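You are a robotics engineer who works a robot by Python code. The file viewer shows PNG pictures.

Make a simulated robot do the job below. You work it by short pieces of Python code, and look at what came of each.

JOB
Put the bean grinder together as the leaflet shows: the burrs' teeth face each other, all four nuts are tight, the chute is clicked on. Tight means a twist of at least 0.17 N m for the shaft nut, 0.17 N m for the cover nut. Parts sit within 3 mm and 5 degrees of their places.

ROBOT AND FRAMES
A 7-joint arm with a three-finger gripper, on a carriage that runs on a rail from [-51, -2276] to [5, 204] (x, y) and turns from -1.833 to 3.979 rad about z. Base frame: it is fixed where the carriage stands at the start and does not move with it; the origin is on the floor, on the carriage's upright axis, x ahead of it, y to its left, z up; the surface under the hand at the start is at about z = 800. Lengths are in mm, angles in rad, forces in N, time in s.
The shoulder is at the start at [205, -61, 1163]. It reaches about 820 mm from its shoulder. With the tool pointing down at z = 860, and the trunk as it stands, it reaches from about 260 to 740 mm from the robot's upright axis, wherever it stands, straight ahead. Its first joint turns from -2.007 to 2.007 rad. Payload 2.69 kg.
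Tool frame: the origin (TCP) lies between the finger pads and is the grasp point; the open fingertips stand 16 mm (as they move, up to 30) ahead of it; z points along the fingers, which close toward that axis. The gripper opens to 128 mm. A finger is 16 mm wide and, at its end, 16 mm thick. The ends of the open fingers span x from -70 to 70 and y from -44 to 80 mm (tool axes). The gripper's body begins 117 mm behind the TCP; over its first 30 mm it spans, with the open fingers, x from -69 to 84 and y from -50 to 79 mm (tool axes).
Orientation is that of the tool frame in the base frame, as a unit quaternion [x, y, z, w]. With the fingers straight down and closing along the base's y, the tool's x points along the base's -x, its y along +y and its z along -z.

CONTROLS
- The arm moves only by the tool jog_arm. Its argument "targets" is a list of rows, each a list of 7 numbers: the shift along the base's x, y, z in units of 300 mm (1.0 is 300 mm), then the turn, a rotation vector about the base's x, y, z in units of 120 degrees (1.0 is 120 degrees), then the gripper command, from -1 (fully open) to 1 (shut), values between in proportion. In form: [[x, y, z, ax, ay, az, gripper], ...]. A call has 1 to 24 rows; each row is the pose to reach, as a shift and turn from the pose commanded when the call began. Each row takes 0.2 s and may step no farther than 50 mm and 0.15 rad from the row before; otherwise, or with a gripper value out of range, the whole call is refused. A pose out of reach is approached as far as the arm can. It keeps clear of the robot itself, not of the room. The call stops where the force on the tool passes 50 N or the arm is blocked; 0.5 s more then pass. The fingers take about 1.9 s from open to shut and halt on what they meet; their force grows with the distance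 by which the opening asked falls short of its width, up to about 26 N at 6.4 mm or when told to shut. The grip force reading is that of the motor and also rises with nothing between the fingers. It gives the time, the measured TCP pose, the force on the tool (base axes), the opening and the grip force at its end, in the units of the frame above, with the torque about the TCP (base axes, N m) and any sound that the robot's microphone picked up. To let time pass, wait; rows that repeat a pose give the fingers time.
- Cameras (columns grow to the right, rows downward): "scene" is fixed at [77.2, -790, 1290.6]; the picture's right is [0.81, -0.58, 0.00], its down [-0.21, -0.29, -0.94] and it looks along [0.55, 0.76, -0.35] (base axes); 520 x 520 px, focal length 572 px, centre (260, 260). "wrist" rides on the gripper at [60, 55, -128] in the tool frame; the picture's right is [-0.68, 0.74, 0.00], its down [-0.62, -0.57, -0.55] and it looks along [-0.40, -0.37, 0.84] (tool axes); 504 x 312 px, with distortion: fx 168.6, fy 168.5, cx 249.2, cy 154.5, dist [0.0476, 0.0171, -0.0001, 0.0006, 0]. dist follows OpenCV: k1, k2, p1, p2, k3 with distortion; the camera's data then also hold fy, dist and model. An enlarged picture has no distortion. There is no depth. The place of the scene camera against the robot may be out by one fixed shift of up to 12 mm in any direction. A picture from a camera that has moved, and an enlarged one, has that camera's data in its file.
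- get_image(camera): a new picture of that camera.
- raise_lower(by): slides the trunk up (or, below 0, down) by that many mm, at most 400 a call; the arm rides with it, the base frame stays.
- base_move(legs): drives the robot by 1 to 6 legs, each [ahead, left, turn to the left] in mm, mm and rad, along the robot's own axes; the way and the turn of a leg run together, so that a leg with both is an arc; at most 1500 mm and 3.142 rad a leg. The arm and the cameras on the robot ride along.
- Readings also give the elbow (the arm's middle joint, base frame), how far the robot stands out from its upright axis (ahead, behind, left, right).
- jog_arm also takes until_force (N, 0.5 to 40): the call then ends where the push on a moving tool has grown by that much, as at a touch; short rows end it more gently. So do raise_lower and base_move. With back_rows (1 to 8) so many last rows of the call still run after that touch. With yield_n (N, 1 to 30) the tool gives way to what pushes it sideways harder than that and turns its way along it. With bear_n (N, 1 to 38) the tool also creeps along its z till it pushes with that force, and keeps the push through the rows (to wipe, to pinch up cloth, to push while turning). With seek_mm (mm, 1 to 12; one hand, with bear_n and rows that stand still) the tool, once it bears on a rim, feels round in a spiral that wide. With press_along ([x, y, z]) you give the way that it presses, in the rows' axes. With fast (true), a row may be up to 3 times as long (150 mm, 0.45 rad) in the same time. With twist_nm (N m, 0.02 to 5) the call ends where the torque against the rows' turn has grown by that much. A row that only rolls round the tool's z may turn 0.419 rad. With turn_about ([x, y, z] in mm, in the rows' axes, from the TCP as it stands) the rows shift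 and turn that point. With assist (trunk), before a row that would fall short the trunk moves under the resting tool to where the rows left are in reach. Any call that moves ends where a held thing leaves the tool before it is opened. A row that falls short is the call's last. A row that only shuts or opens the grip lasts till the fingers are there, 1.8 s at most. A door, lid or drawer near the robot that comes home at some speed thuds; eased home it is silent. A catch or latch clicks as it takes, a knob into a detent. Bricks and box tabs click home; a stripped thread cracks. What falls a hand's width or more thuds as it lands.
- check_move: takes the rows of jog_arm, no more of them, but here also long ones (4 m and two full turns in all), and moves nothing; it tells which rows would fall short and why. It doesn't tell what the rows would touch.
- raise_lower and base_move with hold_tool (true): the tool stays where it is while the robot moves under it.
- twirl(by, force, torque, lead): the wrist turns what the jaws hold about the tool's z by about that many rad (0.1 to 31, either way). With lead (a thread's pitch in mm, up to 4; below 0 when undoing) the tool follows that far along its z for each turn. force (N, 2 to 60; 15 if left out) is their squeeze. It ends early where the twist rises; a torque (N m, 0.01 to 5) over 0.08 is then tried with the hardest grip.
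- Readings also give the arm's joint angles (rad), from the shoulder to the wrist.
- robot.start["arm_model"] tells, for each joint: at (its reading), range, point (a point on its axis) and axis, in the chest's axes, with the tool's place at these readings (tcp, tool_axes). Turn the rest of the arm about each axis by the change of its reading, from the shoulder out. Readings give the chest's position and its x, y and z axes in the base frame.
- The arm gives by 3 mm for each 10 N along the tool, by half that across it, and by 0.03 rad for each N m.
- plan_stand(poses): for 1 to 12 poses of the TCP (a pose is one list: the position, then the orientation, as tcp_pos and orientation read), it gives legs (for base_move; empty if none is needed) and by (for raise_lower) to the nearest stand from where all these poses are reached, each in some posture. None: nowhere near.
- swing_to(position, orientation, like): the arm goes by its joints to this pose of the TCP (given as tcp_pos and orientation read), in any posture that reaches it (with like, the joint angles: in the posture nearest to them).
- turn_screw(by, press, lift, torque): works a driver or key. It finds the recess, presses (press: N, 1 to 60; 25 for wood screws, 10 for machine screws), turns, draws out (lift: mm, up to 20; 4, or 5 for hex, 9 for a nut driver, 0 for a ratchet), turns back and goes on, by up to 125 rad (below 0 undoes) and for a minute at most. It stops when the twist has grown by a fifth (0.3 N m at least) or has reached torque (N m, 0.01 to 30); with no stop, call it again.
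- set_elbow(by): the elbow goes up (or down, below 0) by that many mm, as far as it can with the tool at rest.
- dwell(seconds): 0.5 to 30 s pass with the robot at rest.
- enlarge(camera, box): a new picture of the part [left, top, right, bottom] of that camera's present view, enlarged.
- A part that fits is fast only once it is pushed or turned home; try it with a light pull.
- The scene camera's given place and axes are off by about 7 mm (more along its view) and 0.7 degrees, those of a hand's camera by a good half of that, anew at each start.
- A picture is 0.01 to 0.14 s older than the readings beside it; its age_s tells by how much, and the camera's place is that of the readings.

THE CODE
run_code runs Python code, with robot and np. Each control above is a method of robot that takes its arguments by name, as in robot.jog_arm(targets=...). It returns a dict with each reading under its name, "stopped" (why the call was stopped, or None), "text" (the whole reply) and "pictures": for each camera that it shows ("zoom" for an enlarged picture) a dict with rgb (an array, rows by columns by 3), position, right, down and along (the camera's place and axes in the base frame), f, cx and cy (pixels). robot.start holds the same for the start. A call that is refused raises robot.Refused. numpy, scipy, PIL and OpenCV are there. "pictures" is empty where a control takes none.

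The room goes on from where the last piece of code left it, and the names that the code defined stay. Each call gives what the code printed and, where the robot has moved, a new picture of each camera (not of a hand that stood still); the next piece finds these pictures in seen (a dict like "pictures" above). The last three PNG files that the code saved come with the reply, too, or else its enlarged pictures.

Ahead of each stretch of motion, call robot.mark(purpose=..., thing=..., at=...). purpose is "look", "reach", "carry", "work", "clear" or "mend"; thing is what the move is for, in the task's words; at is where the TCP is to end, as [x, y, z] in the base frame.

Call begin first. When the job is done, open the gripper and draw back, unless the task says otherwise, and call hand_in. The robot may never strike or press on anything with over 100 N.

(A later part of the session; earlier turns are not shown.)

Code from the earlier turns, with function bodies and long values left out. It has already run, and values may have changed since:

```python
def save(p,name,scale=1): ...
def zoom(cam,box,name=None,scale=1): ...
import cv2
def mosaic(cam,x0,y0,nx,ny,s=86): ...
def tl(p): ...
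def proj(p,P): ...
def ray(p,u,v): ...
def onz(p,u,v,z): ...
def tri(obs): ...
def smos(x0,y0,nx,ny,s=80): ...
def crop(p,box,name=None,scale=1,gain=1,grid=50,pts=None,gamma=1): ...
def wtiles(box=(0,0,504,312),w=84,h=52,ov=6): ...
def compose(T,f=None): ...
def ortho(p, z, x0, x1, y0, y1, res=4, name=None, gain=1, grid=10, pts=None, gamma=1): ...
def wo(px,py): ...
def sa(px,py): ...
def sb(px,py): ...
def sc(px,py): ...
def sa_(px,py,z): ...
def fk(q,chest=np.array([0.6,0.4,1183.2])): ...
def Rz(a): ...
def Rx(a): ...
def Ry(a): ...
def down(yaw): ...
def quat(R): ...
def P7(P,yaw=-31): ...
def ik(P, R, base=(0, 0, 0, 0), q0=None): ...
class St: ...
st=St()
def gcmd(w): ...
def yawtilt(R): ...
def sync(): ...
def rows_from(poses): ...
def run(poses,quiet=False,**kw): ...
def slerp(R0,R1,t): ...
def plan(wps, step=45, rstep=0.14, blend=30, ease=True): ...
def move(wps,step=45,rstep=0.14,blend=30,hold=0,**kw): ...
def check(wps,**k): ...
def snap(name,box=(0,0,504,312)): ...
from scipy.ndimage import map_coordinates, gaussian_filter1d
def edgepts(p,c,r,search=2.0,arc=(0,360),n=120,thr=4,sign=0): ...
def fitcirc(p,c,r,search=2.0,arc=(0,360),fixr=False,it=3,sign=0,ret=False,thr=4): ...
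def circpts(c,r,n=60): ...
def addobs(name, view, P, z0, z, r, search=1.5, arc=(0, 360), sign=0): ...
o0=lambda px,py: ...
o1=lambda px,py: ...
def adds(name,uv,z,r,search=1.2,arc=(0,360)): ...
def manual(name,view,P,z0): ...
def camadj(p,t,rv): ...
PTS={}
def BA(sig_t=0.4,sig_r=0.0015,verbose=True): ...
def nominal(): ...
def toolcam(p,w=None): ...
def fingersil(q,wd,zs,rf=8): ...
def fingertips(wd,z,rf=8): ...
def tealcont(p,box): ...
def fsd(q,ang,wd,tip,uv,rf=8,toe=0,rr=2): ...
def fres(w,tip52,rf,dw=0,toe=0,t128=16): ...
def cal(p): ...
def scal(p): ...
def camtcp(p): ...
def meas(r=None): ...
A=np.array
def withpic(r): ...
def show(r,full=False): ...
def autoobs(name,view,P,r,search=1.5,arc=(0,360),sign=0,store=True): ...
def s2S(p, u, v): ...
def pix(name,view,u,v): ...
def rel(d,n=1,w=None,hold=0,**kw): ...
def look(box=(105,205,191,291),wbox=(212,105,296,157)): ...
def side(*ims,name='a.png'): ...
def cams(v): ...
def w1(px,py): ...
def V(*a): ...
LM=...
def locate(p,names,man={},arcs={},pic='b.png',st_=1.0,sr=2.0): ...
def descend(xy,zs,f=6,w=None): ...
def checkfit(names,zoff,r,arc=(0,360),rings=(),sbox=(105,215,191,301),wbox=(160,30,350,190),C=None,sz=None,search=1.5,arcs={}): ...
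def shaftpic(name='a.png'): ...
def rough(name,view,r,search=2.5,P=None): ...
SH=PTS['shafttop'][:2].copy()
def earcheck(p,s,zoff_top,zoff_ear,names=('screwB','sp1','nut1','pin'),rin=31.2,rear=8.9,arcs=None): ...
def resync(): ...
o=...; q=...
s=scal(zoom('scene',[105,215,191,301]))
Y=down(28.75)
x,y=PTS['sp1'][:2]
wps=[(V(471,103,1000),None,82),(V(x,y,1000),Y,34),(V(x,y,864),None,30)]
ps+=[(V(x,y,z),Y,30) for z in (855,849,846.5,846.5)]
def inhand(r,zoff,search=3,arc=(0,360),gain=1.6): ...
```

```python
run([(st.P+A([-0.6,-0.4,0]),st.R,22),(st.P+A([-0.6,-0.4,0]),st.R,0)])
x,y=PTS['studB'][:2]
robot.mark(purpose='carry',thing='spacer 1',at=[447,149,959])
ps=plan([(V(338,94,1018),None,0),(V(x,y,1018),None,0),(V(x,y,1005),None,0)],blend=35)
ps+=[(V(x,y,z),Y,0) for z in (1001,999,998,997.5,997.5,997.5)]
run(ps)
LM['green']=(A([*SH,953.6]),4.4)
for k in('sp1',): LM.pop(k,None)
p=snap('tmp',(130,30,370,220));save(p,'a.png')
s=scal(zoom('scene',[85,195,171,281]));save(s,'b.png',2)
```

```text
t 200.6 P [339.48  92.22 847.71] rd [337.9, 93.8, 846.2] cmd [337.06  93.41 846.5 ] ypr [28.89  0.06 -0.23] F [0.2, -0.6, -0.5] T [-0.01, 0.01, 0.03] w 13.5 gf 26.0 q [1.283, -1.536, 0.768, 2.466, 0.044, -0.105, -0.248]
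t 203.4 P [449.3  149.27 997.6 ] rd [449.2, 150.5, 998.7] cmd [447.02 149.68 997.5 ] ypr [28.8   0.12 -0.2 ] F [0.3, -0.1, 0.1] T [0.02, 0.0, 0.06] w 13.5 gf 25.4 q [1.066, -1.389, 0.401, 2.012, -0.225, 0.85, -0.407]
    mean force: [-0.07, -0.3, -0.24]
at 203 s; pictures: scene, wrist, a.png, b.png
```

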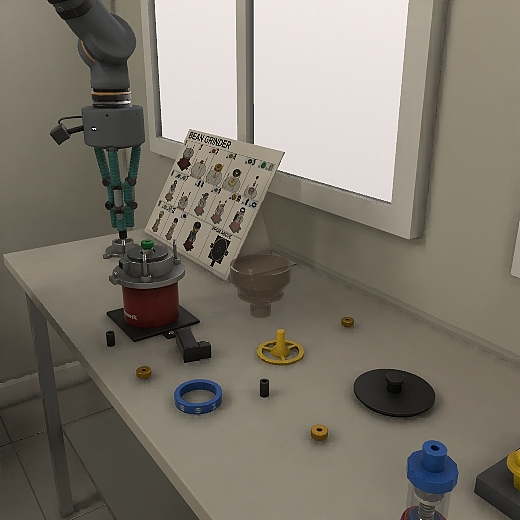

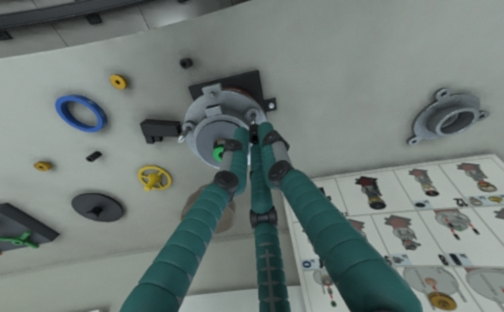

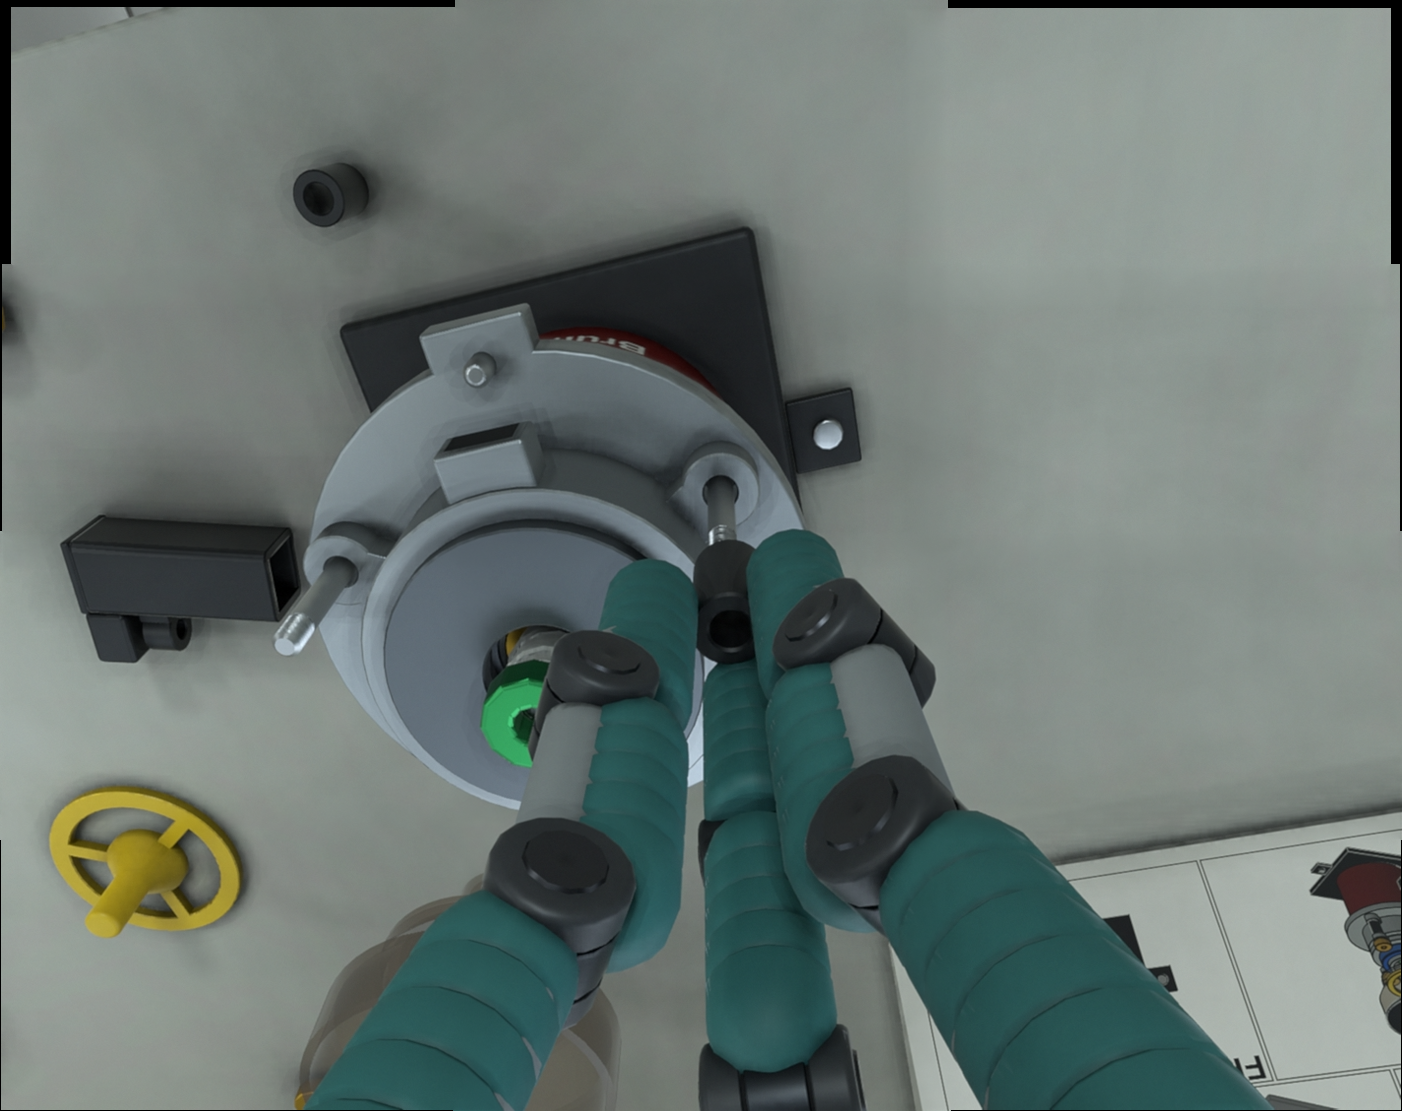

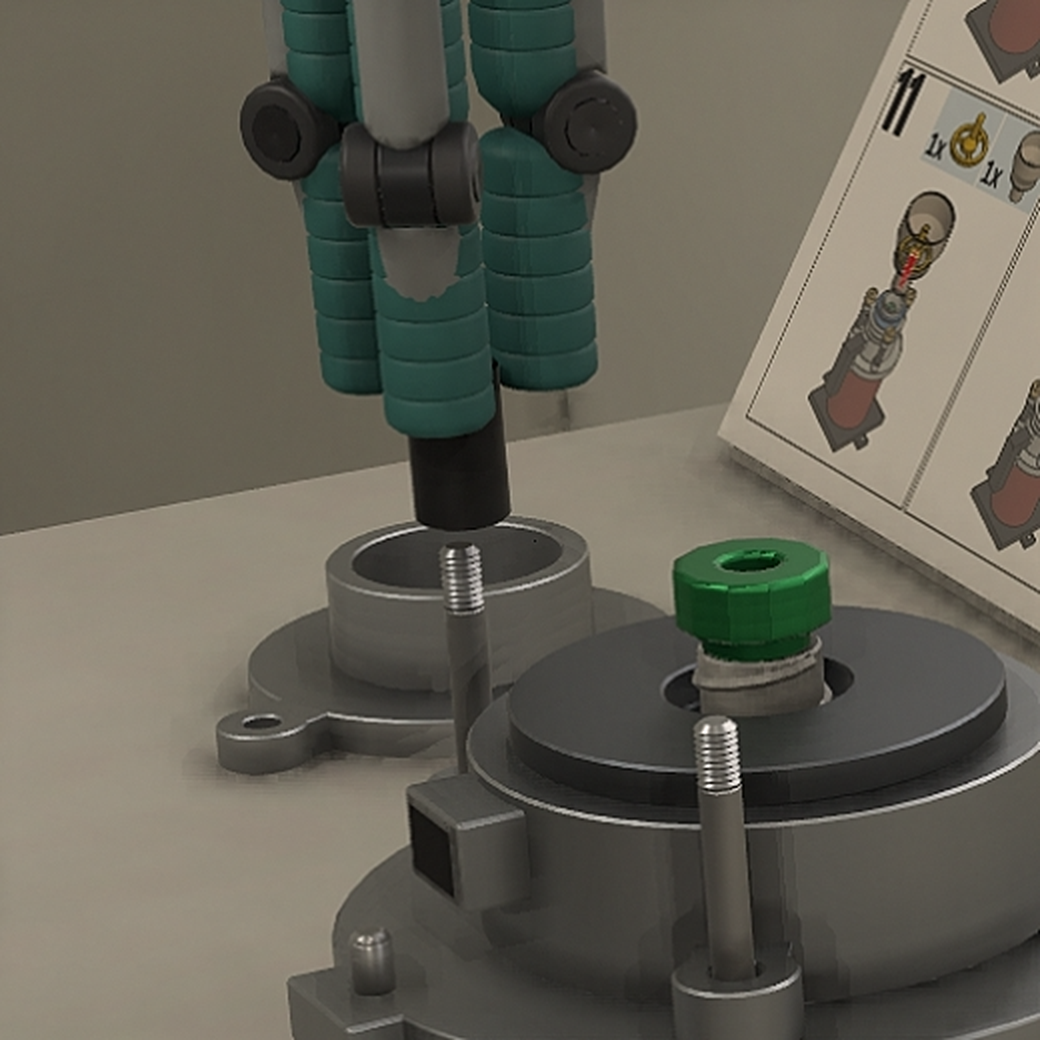

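```python
def latoff(c,C,zs,r,search=2.5,sides=(-1,1)):
    # lateral offset of an upright cylinder (radius r) from axis C as seen by camera c
    d=A(C[:2])-c['position'][:2];Dn=np.linalg.norm(d);d/=Dn;n=A([d[1],-d[0]])
    out=[]
    for sg in sides:
        ts=np.arange(sg*r-search,sg*r+search,0.03);prof=0
        for z in zs:
            uv=proj(c,np.c_[C[0]+ts*n[0],C[1]+ts*n[1],np.full(len(ts),z)]).astype(np.float32)-0.5
            prof=prof+cv2.remap(c['rgb'].astype(np.float32),uv[None,:,0].copy(),uv[None,:,1].copy(),cv2.INTER_LINEAR)[0]
        g=np.linalg.norm(gaussian_filter1d(prof,5,axis=0,order=1,mode='nearest'),axis=1)
        out.append(ts[g.argmax()]-sg*r)
    return n,out
def spacercheck(k,names,sbox,wbox=(130,30,370,190),zoff=22):
    C=PTS['stud'+k];p=snap('tmp',wbox);s=scal(zoom('scene',list(sbox)))
    q=locate(p,names,pic=None);P=q['P'];zt=P[2]-zoff;zb=zt-24.5
    o=fitcirc(q,[P[0]-.8,P[1],zt],3.5,1.5);print('top hole',o,o[:2]-C[:2])
    ang=np.degrees(np.arctan2(*(q['position'][:2]-C[:2])[::-1]))
    ob=fitcirc(q,[o[0],o[1],zb+.3],6.9,1.5,(ang-70,ang+40),fixr=True);print('bottom',ob,ob[:2]-C[:2])
    ns,a=latoff(s,C,np.arange(zb+1.5,zb+6,.5),6.95);_,b=latoff(s,C,np.arange(936.5,938.5,.4),3,1)
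    nw,c=latoff(q,C,np.arange(925,937,.5),3,1)
    print('scene lat',A(a),'stud',A(b),ns,'wrist stud lat',A(c),nw)
    pts=np.vstack([circpts([C[0],C[1],zb],6.95,30),circpts([C[0],C[1],zt],3.5,20),circpts([C[0],C[1],948],2,10)])
    u,v=proj(s,[C[0],C[1],zb])[0];u2,v2=proj(q,[C[0],C[1],zb+5])[0]
    side(crop(s,[u-50,v-55,u+50,v+55],None,6,1.6,pts=proj(s,pts)),crop(q,[u2-70,v2-100,u2+70,v2+100],None,3.3,1.8,pts=proj(q,pts),gamma=.8))
    es=np.mean(a)-np.mean(b);ew=(ob[:2]-C[:2])@nw-np.mean(c)
    print('offset',np.linalg.solve(A([ns,nw]),[es,ew]),'bottom z',zb)
spacercheck('B',['screwB','sp2','pin','studC','nut1'],(85,195,171,281),(100,30,330,190))
```

```text
bad sp2 [372.3   55.87 824.44   4.15   0.04 120.  ]
located TCP [449.04 149.97 998.28] [28.9   0.18 -0.2 ] adj [ 0.5   0.18 -0.79  0.96  0.72 -1.47] {'screwB': 0.1, 'pin': 0.5, 'studC': 0.6, 'nut1': 0.0}
top hole [447.64 150.25 976.28   3.68   0.04 119.  ] [0.82 0.96]
bottom [448.4  150.27 952.08   6.9    0.04  96.  ] [1.58 0.99]
scene lat [0.83 0.77] stud [ 0.08 -0.67] [ 0.93 -0.37] wrist stud lat [ 0.05 -0.61] [-0.2  -0.98]
offset [1.47 0.73] bottom z 951.7760666961369
at 203 s; pictures: a.png
```

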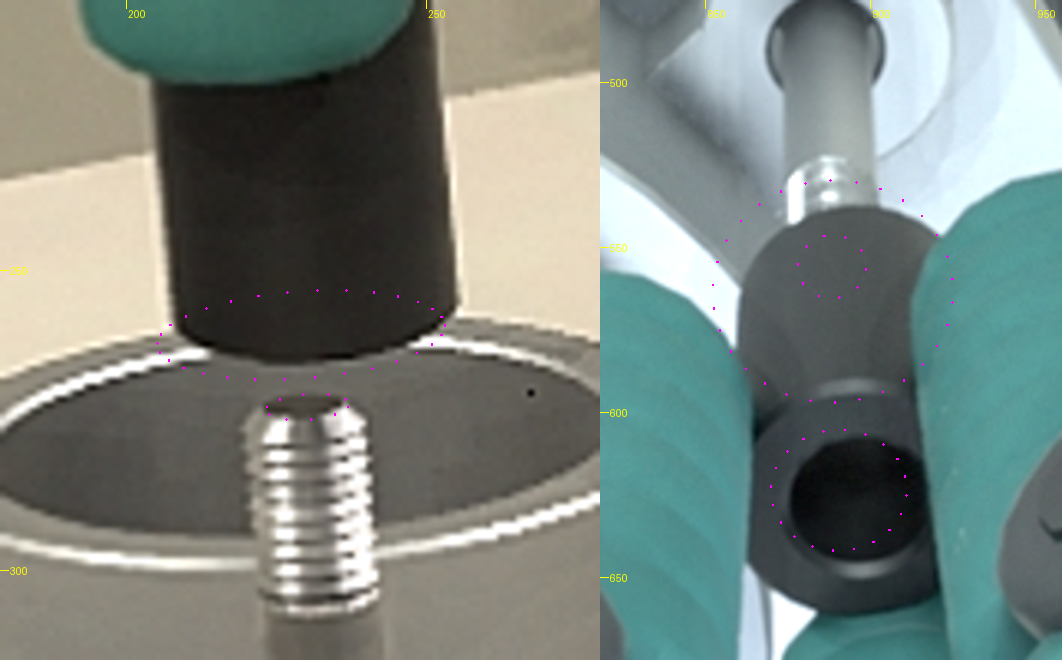

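```python
rel([-0.8,-0.6,-3],2)
spacercheck('B',['screwB','pin','studC','nut1'],(85,195,171,281),(100,30,330,190))
```

```text
t 204.2 P [449.48 147.51 994.4 ] rd [448.9, 148.3, 994.8] cmd [446.22 149.08 994.5 ] ypr [28.92  0.2  -0.2 ] F [0.3, 0.7, -0.9] T [-0.03, 0.02, -0.04] w 13.5 gf 25.9 q [1.068, -1.388, 0.41, 2.014, -0.22, 0.838, -0.408]
located TCP [449.56 148.49 995.32] [28.93  0.21 -0.18] adj [ 0.9   0.43 -0.86  0.39  0.36 -0.07] {'screwB': 0.1, 'pin': 0.4, 'studC': 0.5, 'nut1': 0.1}
top hole [448.15 148.76 973.32   3.68   0.04 120.  ] [ 1.33 -0.52]
bottom [448.9  148.82 949.12   6.9    0.04  97.  ] [ 2.08 -0.46]
scene lat [1.82 1.79] stud [ 0.11 -0.67] [ 0.93 -0.37] wrist stud lat [ 0.08 -0.61] [-0.18 -0.98]
offset [ 1.96 -0.71] bottom z 948.8173405755265
at 204 s; pictures: scene, wrist, a.png
```

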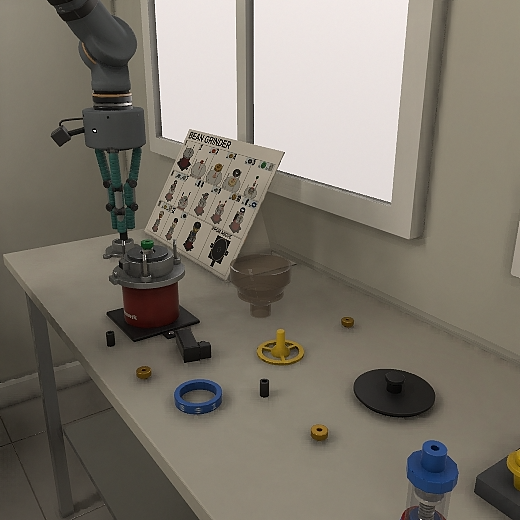

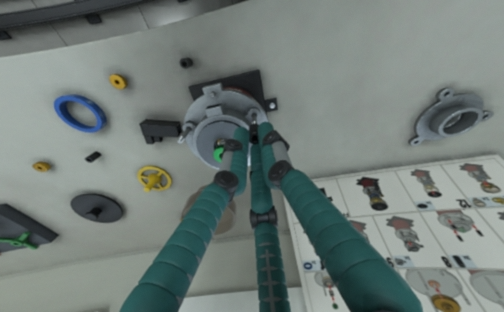

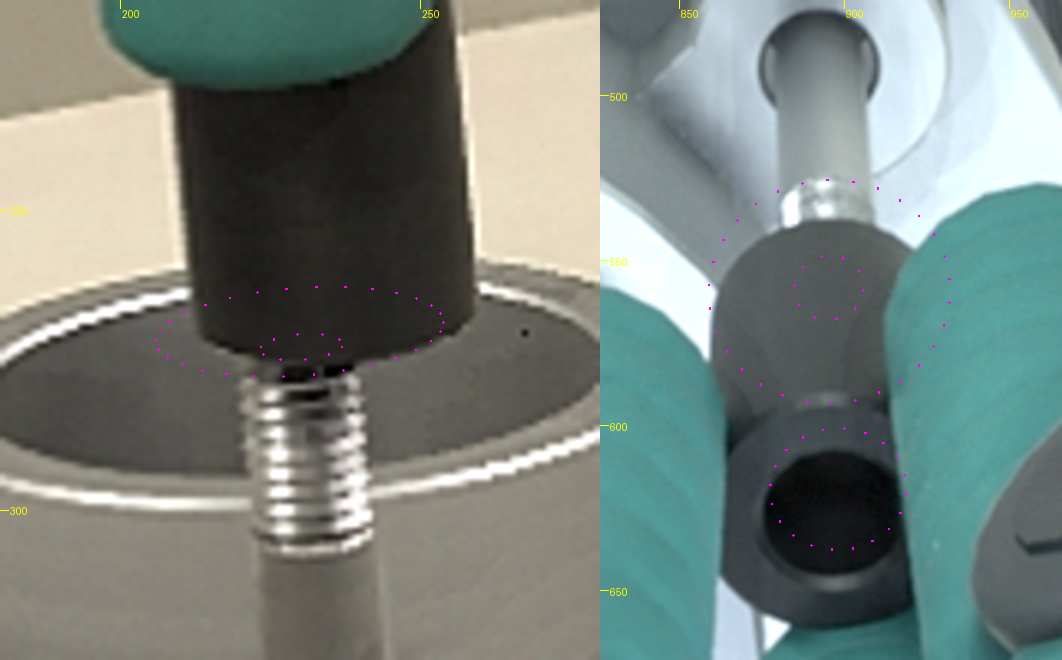

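```python
rel([-1.6,0.5,-0.4],1,hold=1)
spacercheck('B',['screwB','pin','studC','nut1'],(85,195,171,281),(100,30,330,190))
```

```text
t 204.9 P [446.85 147.83 995.57] rd [447.4, 148.5, 994.4] cmd [444.62 149.58 994.1 ] ypr [28.88  0.2  -0.17] F [-0.1, 0.2, 0.7] T [0.0, -0.01, -0.02] w 13.5 gf 25.8 q [1.072, -1.395, 0.405, 2.023, -0.22, 0.833, -0.403]
located TCP [447.35 148.75 995.36] [28.91  0.21 -0.18] adj [ 0.98  0.13  0.32  0.12  0.31 -0.59] {'screwB': 0.2, 'pin': 0.5, 'studC': 0.6, 'nut1': 0.1}
top hole [445.93 149.04 973.36   3.68   0.04 120.  ] [-0.88 -0.24]
bottom [446.7  149.07 949.16   6.9    0.    97.  ] [-0.12 -0.22]
scene lat [-0.34 -0.4 ] stud [ 0.08 -0.31] [ 0.93 -0.37] wrist stud lat [ 0.02 -0.19] [-0.18 -0.98]
offset [-0.38 -0.25] bottom z 948.8602045502355
at 205 s; pictures: scene, wrist, a.png
```

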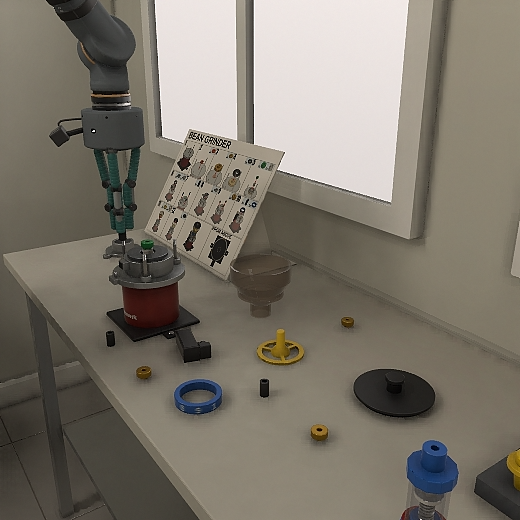

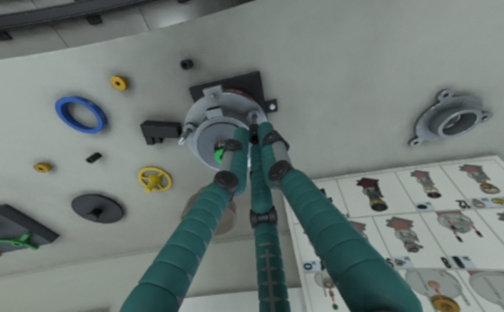

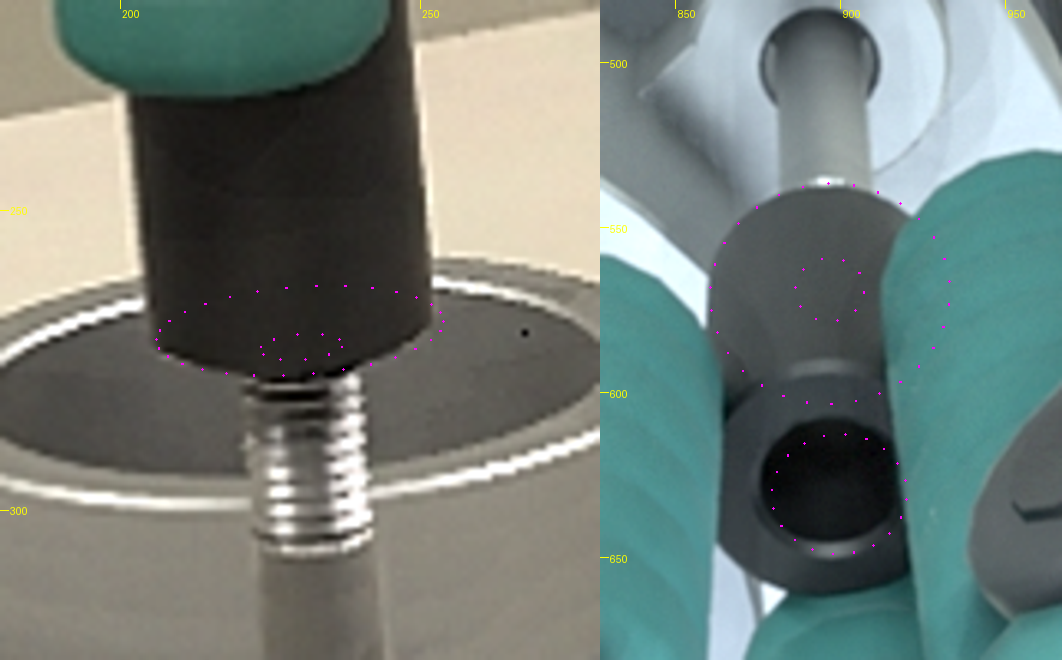

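```python
r=descend((444.65,149.75),[993,991.5,989.5,987,985,983,980,975,970,965,962,960,958.5,957],f=5)
s=scal(zoom('scene',[85,215,171,301]));crop(s,[100,50,400,330],'a.png',3,1.5)
```

```text
t 206.8 P [446.31 148.22 983.92] rd [446.1, 149.5, 985.0] cmd [444.65 149.75 984.46] ypr [28.92  0.05 -0.25] F [0.2, -0.2, 0.0] T [-0.02, -0.04, 0.03] w 13.5 gf 25.8 q [1.075, -1.401, 0.431, 2.037, -0.208, 0.787, -0.386]
    stopped in row 7: the force on the tool changed by as much as was asked; the commanded pose now lies on the row's line, as far along as the tool got
at 207 s; pictures: scene, wrist, a.png
```

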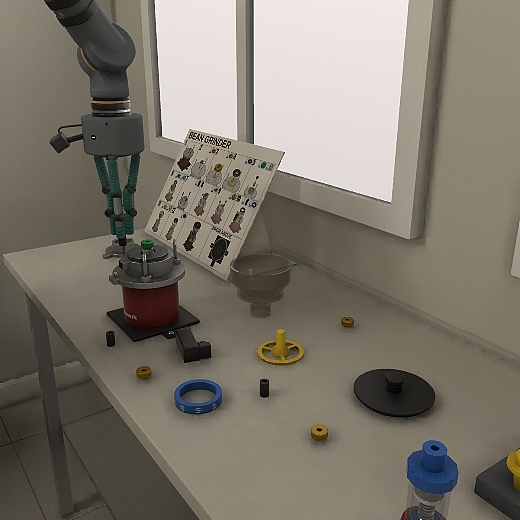

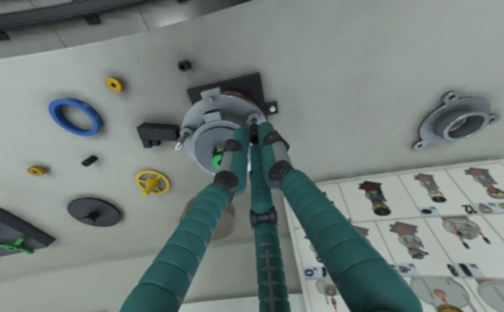

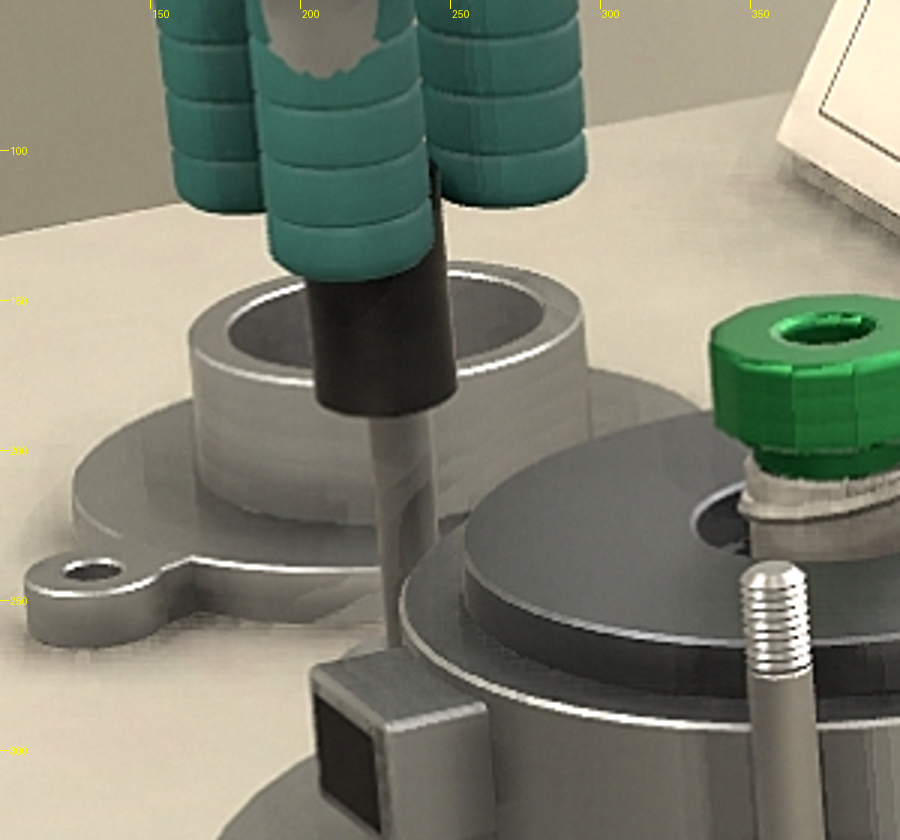

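```python
def spacercheck(k,names,sbox,wbox=(130,30,370,190),zoff=22,stud=None):
    C=PTS['stud'+k];p=snap('tmp',wbox);s=scal(zoom('scene',list(sbox)))
    q=locate(p,names,pic=None);P=q['P'];zt=P[2]-zoff;zb=zt-24.5
    o=fitcirc(q,[P[0]-1.3,P[1]+.3,zt],3.6,1.5);print('top hole',o[:2]-C[:2],o[3:])
    ang=np.degrees(np.arctan2(*(q['position'][:2]-C[:2])[::-1]))
    ob=fitcirc(q,[o[0],o[1],zb+.3],6.9,1.5,(ang-70,ang+40),fixr=True);print('bottom',ob[:2]-C[:2],ob[3:])
    ns,a=latoff(s,C,np.arange(zb+1.5,zb+6,.5),6.95);_,b=latoff(s,C,np.arange(932,936,.4),3,1)
    nw,c=latoff(q,C,np.arange(916,min(937,zb-12),.5),3,1)
    print('scene lat',A(a),'stud',A(b),ns,'wrist stud lat',A(c),nw)
    pts=np.vstack([circpts([C[0],C[1],zb],6.95,30),circpts([C[0],C[1],zt],3.5,20),circpts([C[0],C[1],948],2,10)])
    u,v=proj(s,[C[0],C[1],zb])[0];u2,v2=proj(q,[C[0],C[1],zb+5])[0]
    side(crop(s,[u-50,v-55,u+50,v+55],None,5,1.6,pts=proj(s,pts)),crop(q,[u2-70,v2-100,u2+70,v2+100],None,2.75,1.8,pts=proj(q,pts),gamma=.8))
    es=np.mean(a)-np.mean(b);ew=(ob[:2]-C[:2])@nw-np.mean(c)
    e=np.linalg.solve(A([ns,nw]),[es,ew]);print('offset',e,'bottom z',zb);return e
e=spacercheck('B',['screwB','pin','studC','nut1'],(85,205,171,291),(100,30,330,190))
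```

```text
located TCP [446.63 149.54 984.91] [28.92  0.14 -0.22] adj [ 1.35  0.81 -0.84  1.68  0.01 -0.05] {'screwB': 0.1, 'pin': 0.3, 'studC': 0.7, 'nut1': 0.3}
top hole [-1.58  0.52] [  3.7    0.04 120.  ]
bottom [-0.78  0.51] [ 6.9   0.01 96.  ]
scene lat [-0.97 -1.27] stud [-0.1 -0.4] [ 0.93 -0.37] wrist stud lat [-0.01 -0.07] [-0.19 -0.98]
offset [-0.75  0.46] bottom z 938.4125425951303
at 207 s; pictures: a.png
```

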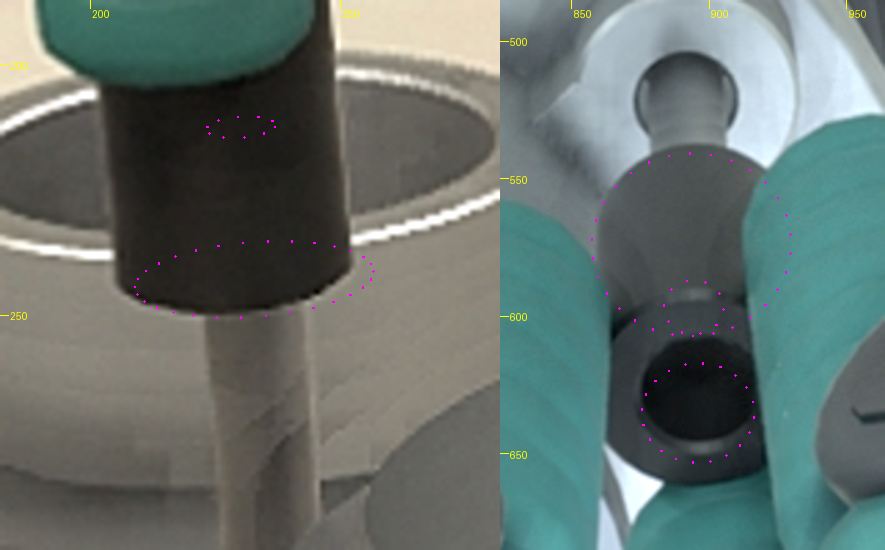

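```python
r=descend((445.5,149.4),[984.8,984.3,983,981.5,979,975,970,965,962,960,958.5,957],f=5)
s=scal(zoom('scene',[85,215,171,301]));crop(s,[100,50,400,330],'a.png',3,1.5)
```

```text
t 209.6 P [447.79 149.78 955.75] rd [447.7, 151.2, 957.4] cmd [445.5 149.4 957. ] ypr [28.87  0.09 -0.24] F [0.3, -1.1, 0.7] T [0.01, -0.01, 0.02] w 13.5 gf 25.4 q [1.084, -1.412, 0.508, 2.053, -0.176, 0.677, -0.354]
at 210 s; pictures: scene, wrist, a.png
```

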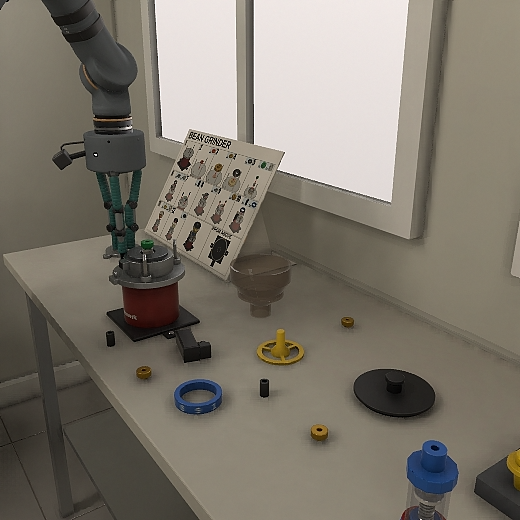

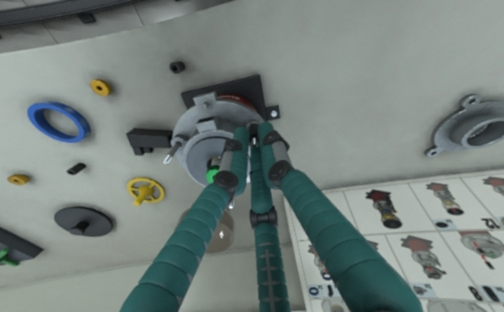

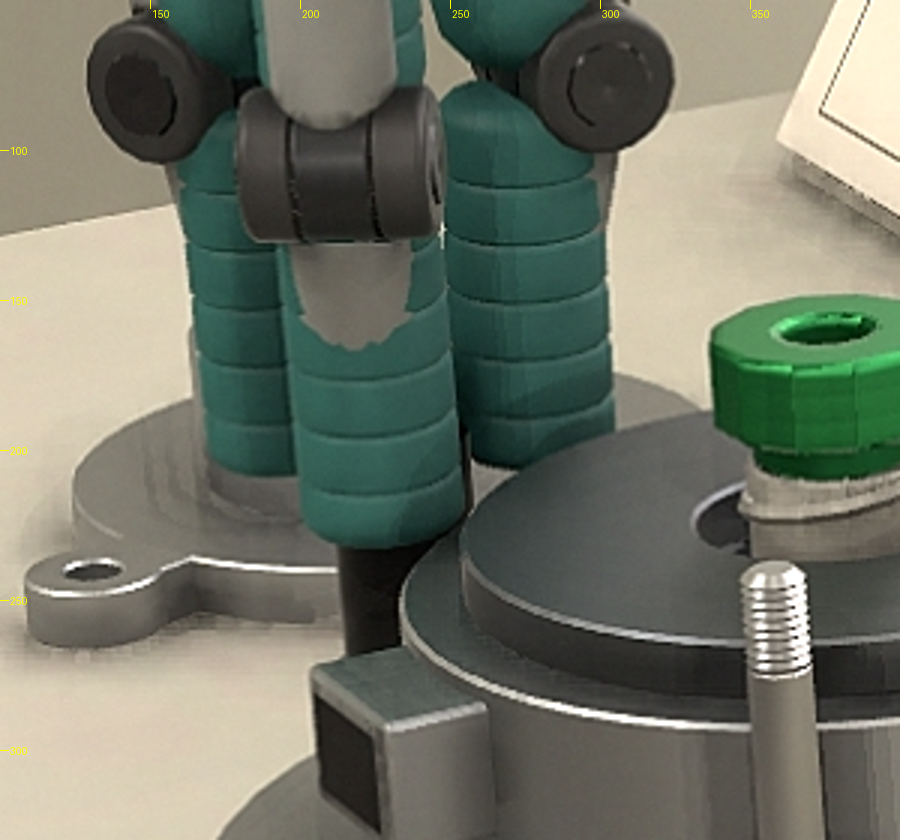

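```python
robot.mark(purpose='clear',thing='spacer 1',at=[447,149,990])
run([(st.P+A([0,0,1.0]),st.R,21)]*2,quiet=True)
robot.mark(purpose='reach',thing='spacer 2',at=[372,56,846])
x,y=PTS['sp2'][:2];x-=1.0
ps=plan([(st.P+A([0,0,42]),None,24),(V(x,y,995),None,30),(V(x,y,864),None,30)],blend=25)
ps+=[(V(x,y,z),Y,30) for z in (855,849,846.5,846.3)]
run(ps)
inhand(6.9,22,3,(230,450))
```

```text
t 212.9 P [374.43  56.65 847.37] rd [374.3, 57.6, 846.8] cmd [371.35  56.39 846.3 ] ypr [28.92 -0.01 -0.15] F [0.1, -0.7, -0.3] T [0.02, -0.02, -0.01] w 30.6 gf 0.1 q [1.412, -1.504, 0.799, 2.255, -0.042, 0.099, -0.424]
rel [ -2.69   0.48 -22.     6.89   0.02 120.  ]
at 213 s; pictures: scene, wrist, a.png
```

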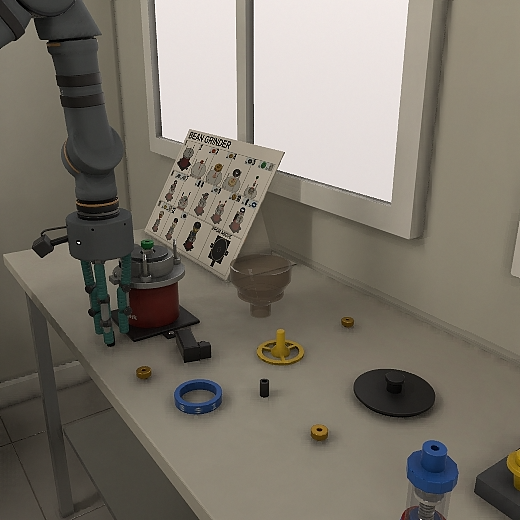

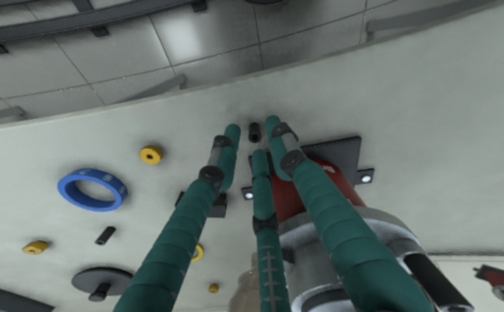

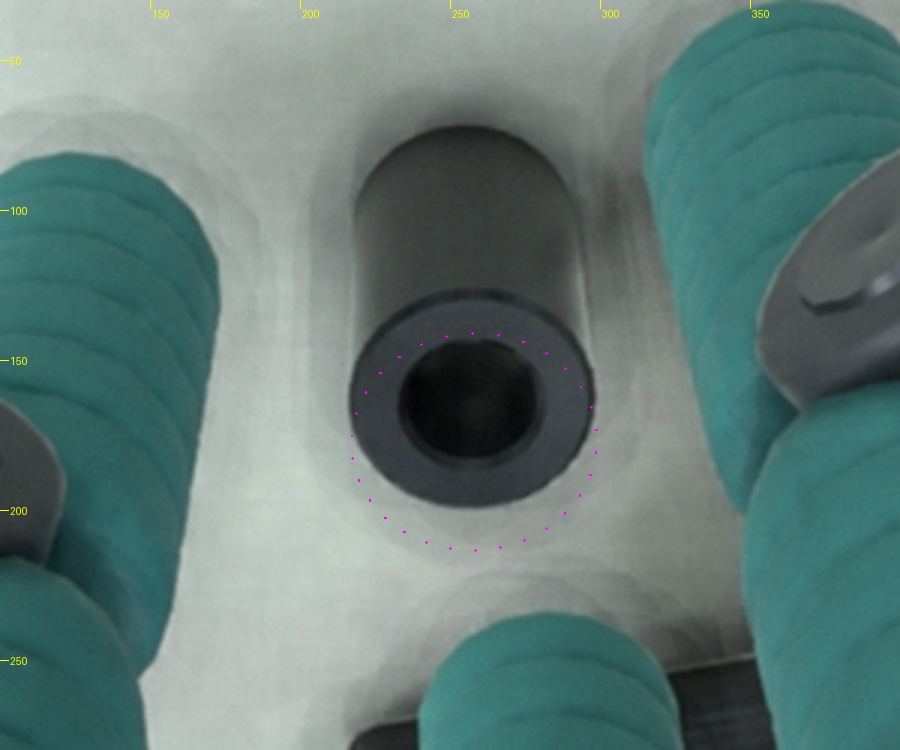

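```python
run([(st.P+A([-1.3,0.1,-0.3]),st.R,22),(st.P+A([-1.3,0.1,-0.3]),st.R,0)])
BIAS=A([-1.5,0.1,0])
x,y=PTS['studC'][:2]
robot.mark(purpose='carry',thing='spacer 2',at=[445,58,958])
ps=plan([(V(371.5,56,1016),None,0),(V(x,y,1016),None,0),(V(x,y,1004),None,0)],blend=30)
ps+=[(V(x,y,z),Y,0) for z in (1000,998,996.5,996,996)]
run(ps)
LM.pop('sp2',None)
e=spacercheck('C',['screwA','pin','studB','nut1','sp3'],(100,205,186,291),(100,30,350,190))
```

```text
t 213.7 P [373.36  56.4  846.64] rd [373.4, 58.3, 847.5] cmd [370.05  56.49 846.  ] ypr [28.94 -0.28 -0.14] F [0.9, -0.2, -0.3] T [-0.04, -0.01, -0.02] w 13.4 gf 26.1 q [1.412, -1.51, 0.799, 2.258, -0.042, 0.096, -0.419]
t 216.2 P [445.27  55.15 996.9 ] rd [444.1, 57.0, 996.1] cmd [443.32  57.74 996.  ] ypr [28.91 -0.16 -0.23] F [0.2, -0.1, 0.4] T [-0.01, 0.0, -0.02] w 13.4 gf 26.5 q [1.183, -1.241, 0.394, 2.039, -0.218, 0.824, -0.665]
located TCP [444.86  57.16 996.36] [28.9  -0.04 -0.1 ] adj [ 1.65 -0.63 -0.03  2.59  1.34  1.06] {'screwA': 0.9, 'pin': 0.5, 'studB': 0.6, 'nut1': 0.2, 'sp3': 0.3}
top hole [-0.6  -0.06] [  3.67   0.04 120.  ]
bottom [0.04 0.  ] [ 6.9  0.  93. ]
scene lat [-0.19 -0.58] stud [-0.25 -0.25] [ 0.91 -0.41] wrist stud lat [ 0.05 -0.04] [-0.18 -0.98]
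offset [-0.13  0.04] bottom z 949.8604706754944
at 216 s; pictures: scene, wrist, a.png
```

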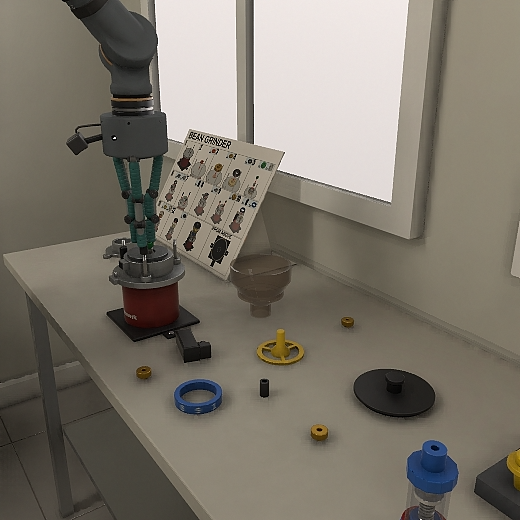

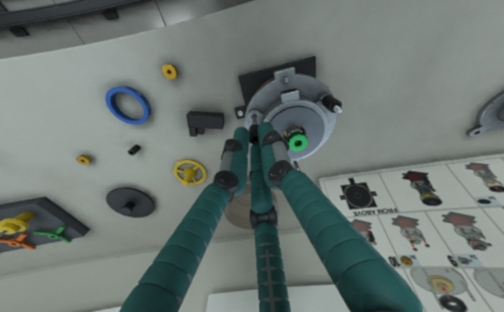

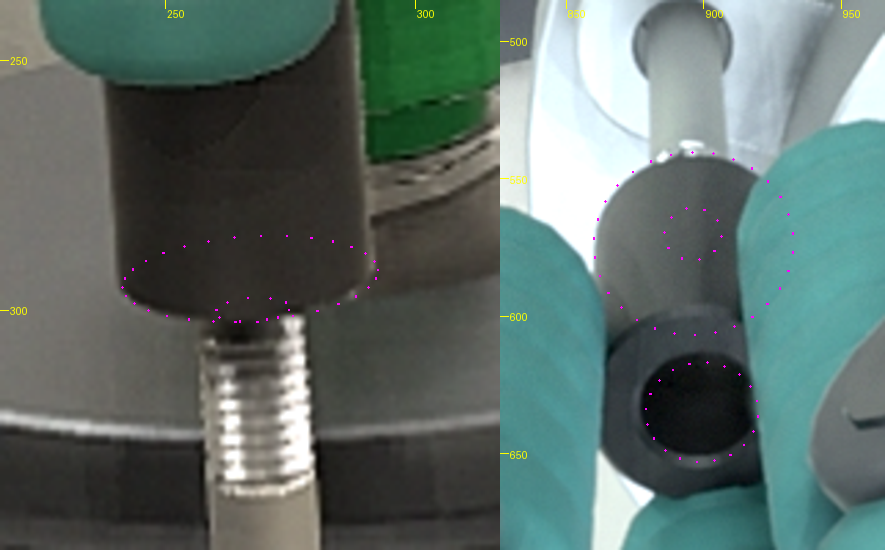

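```python
r=descend(st.P[:2]+A([0.1,0]),[995,993.5,991.5,989.5,987,985,983,980,975,970,965,962,960,958.5,957],f=5)
s=scal(zoom('scene',[100,225,186,311]));crop(s,[120,50,420,330],'a.png',3,1.5)
```

```text
t 219.6 P [443.39  57.35 958.23] rd [444.5, 58.2, 958.9] cmd [443.42  57.74 957.  ] ypr [28.9  -0.12 -0.18] F [0.7, -1.4, 0.3] T [-0.05, -0.04, 0.02] w 13.4 gf 25.9 q [1.197, -1.264, 0.49, 2.077, -0.178, 0.66, -0.607]
at 220 s; pictures: scene, wrist, a.png
```

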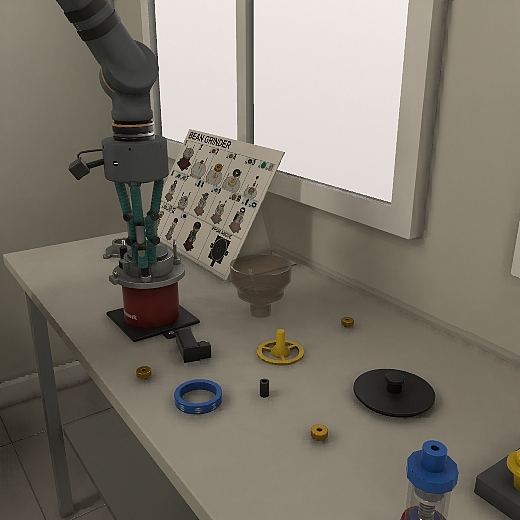

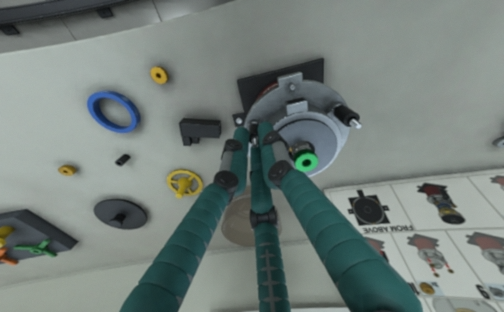

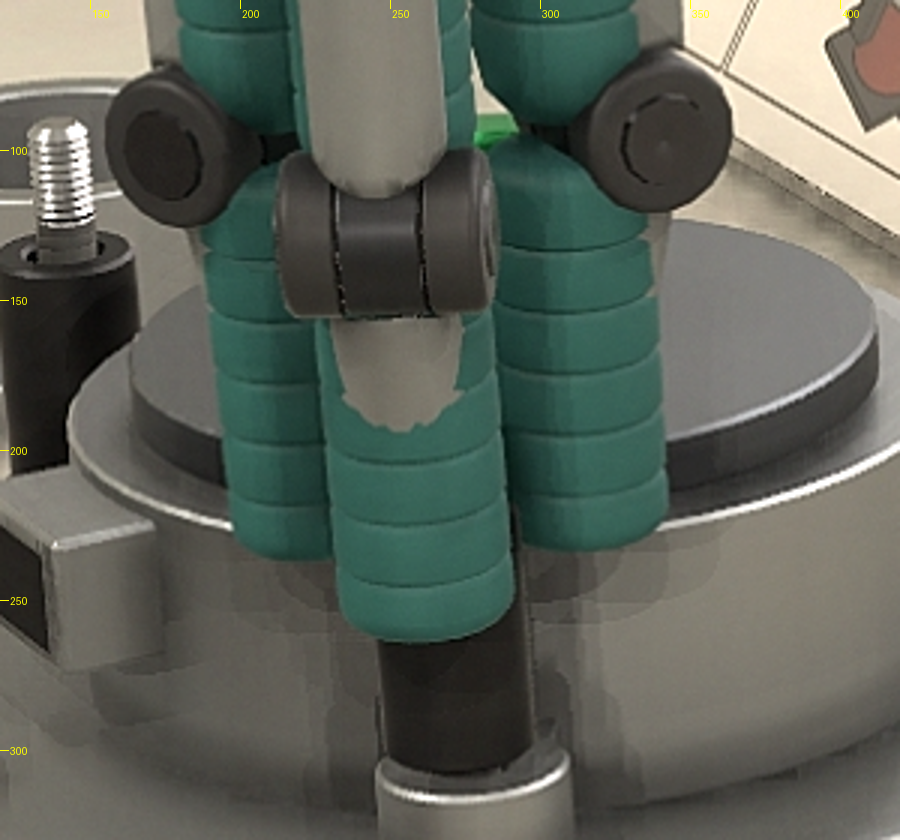

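```python
robot.mark(purpose='clear',thing='spacer 2',at=[445,58,990])
run([(st.P+A([0,0,1.0]),st.R,21)]*2,quiet=True)
robot.mark(purpose='reach',thing='spacer 3',at=[495,-215,846])
x,y=PTS['sp3'][:2];print(x,y)
wps=[(st.P+A([0,0,40]),None,24),(V(x,y,940),None,30),(V(x,y,864),None,30)]
check(wps)
ps=plan(wps,blend=22)
ps+=[(V(x,y,z),Y,30) for z in (855,849,846.5,846.3)]
run(ps)
inhand(6.9,22,3,(230,450))
p=snap('v12',(200,0,504,260));save(p,'b.png',0.8)
```

```text
494.6800180490492 -215.06196814421727
10 every row is in reach
t 223.2 P [ 495.98 -214.67  847.31] rd [495.1, -214.5, 847.0] cmd [ 493.18 -214.96  846.3 ] ypr [28.71  0.11  0.06] F [-0.2, 0.6, -0.6] T [-0.01, 0.0, -0.02] w 30.0 gf 0.1 q [1.213, -0.623, 1.108, 1.3, -0.223, 0.857, -1.321]
rel [ -1.59   0.09 -22.     6.89   0.02 120.  ]
at 223 s; pictures: scene, wrist, a.png, b.png
```

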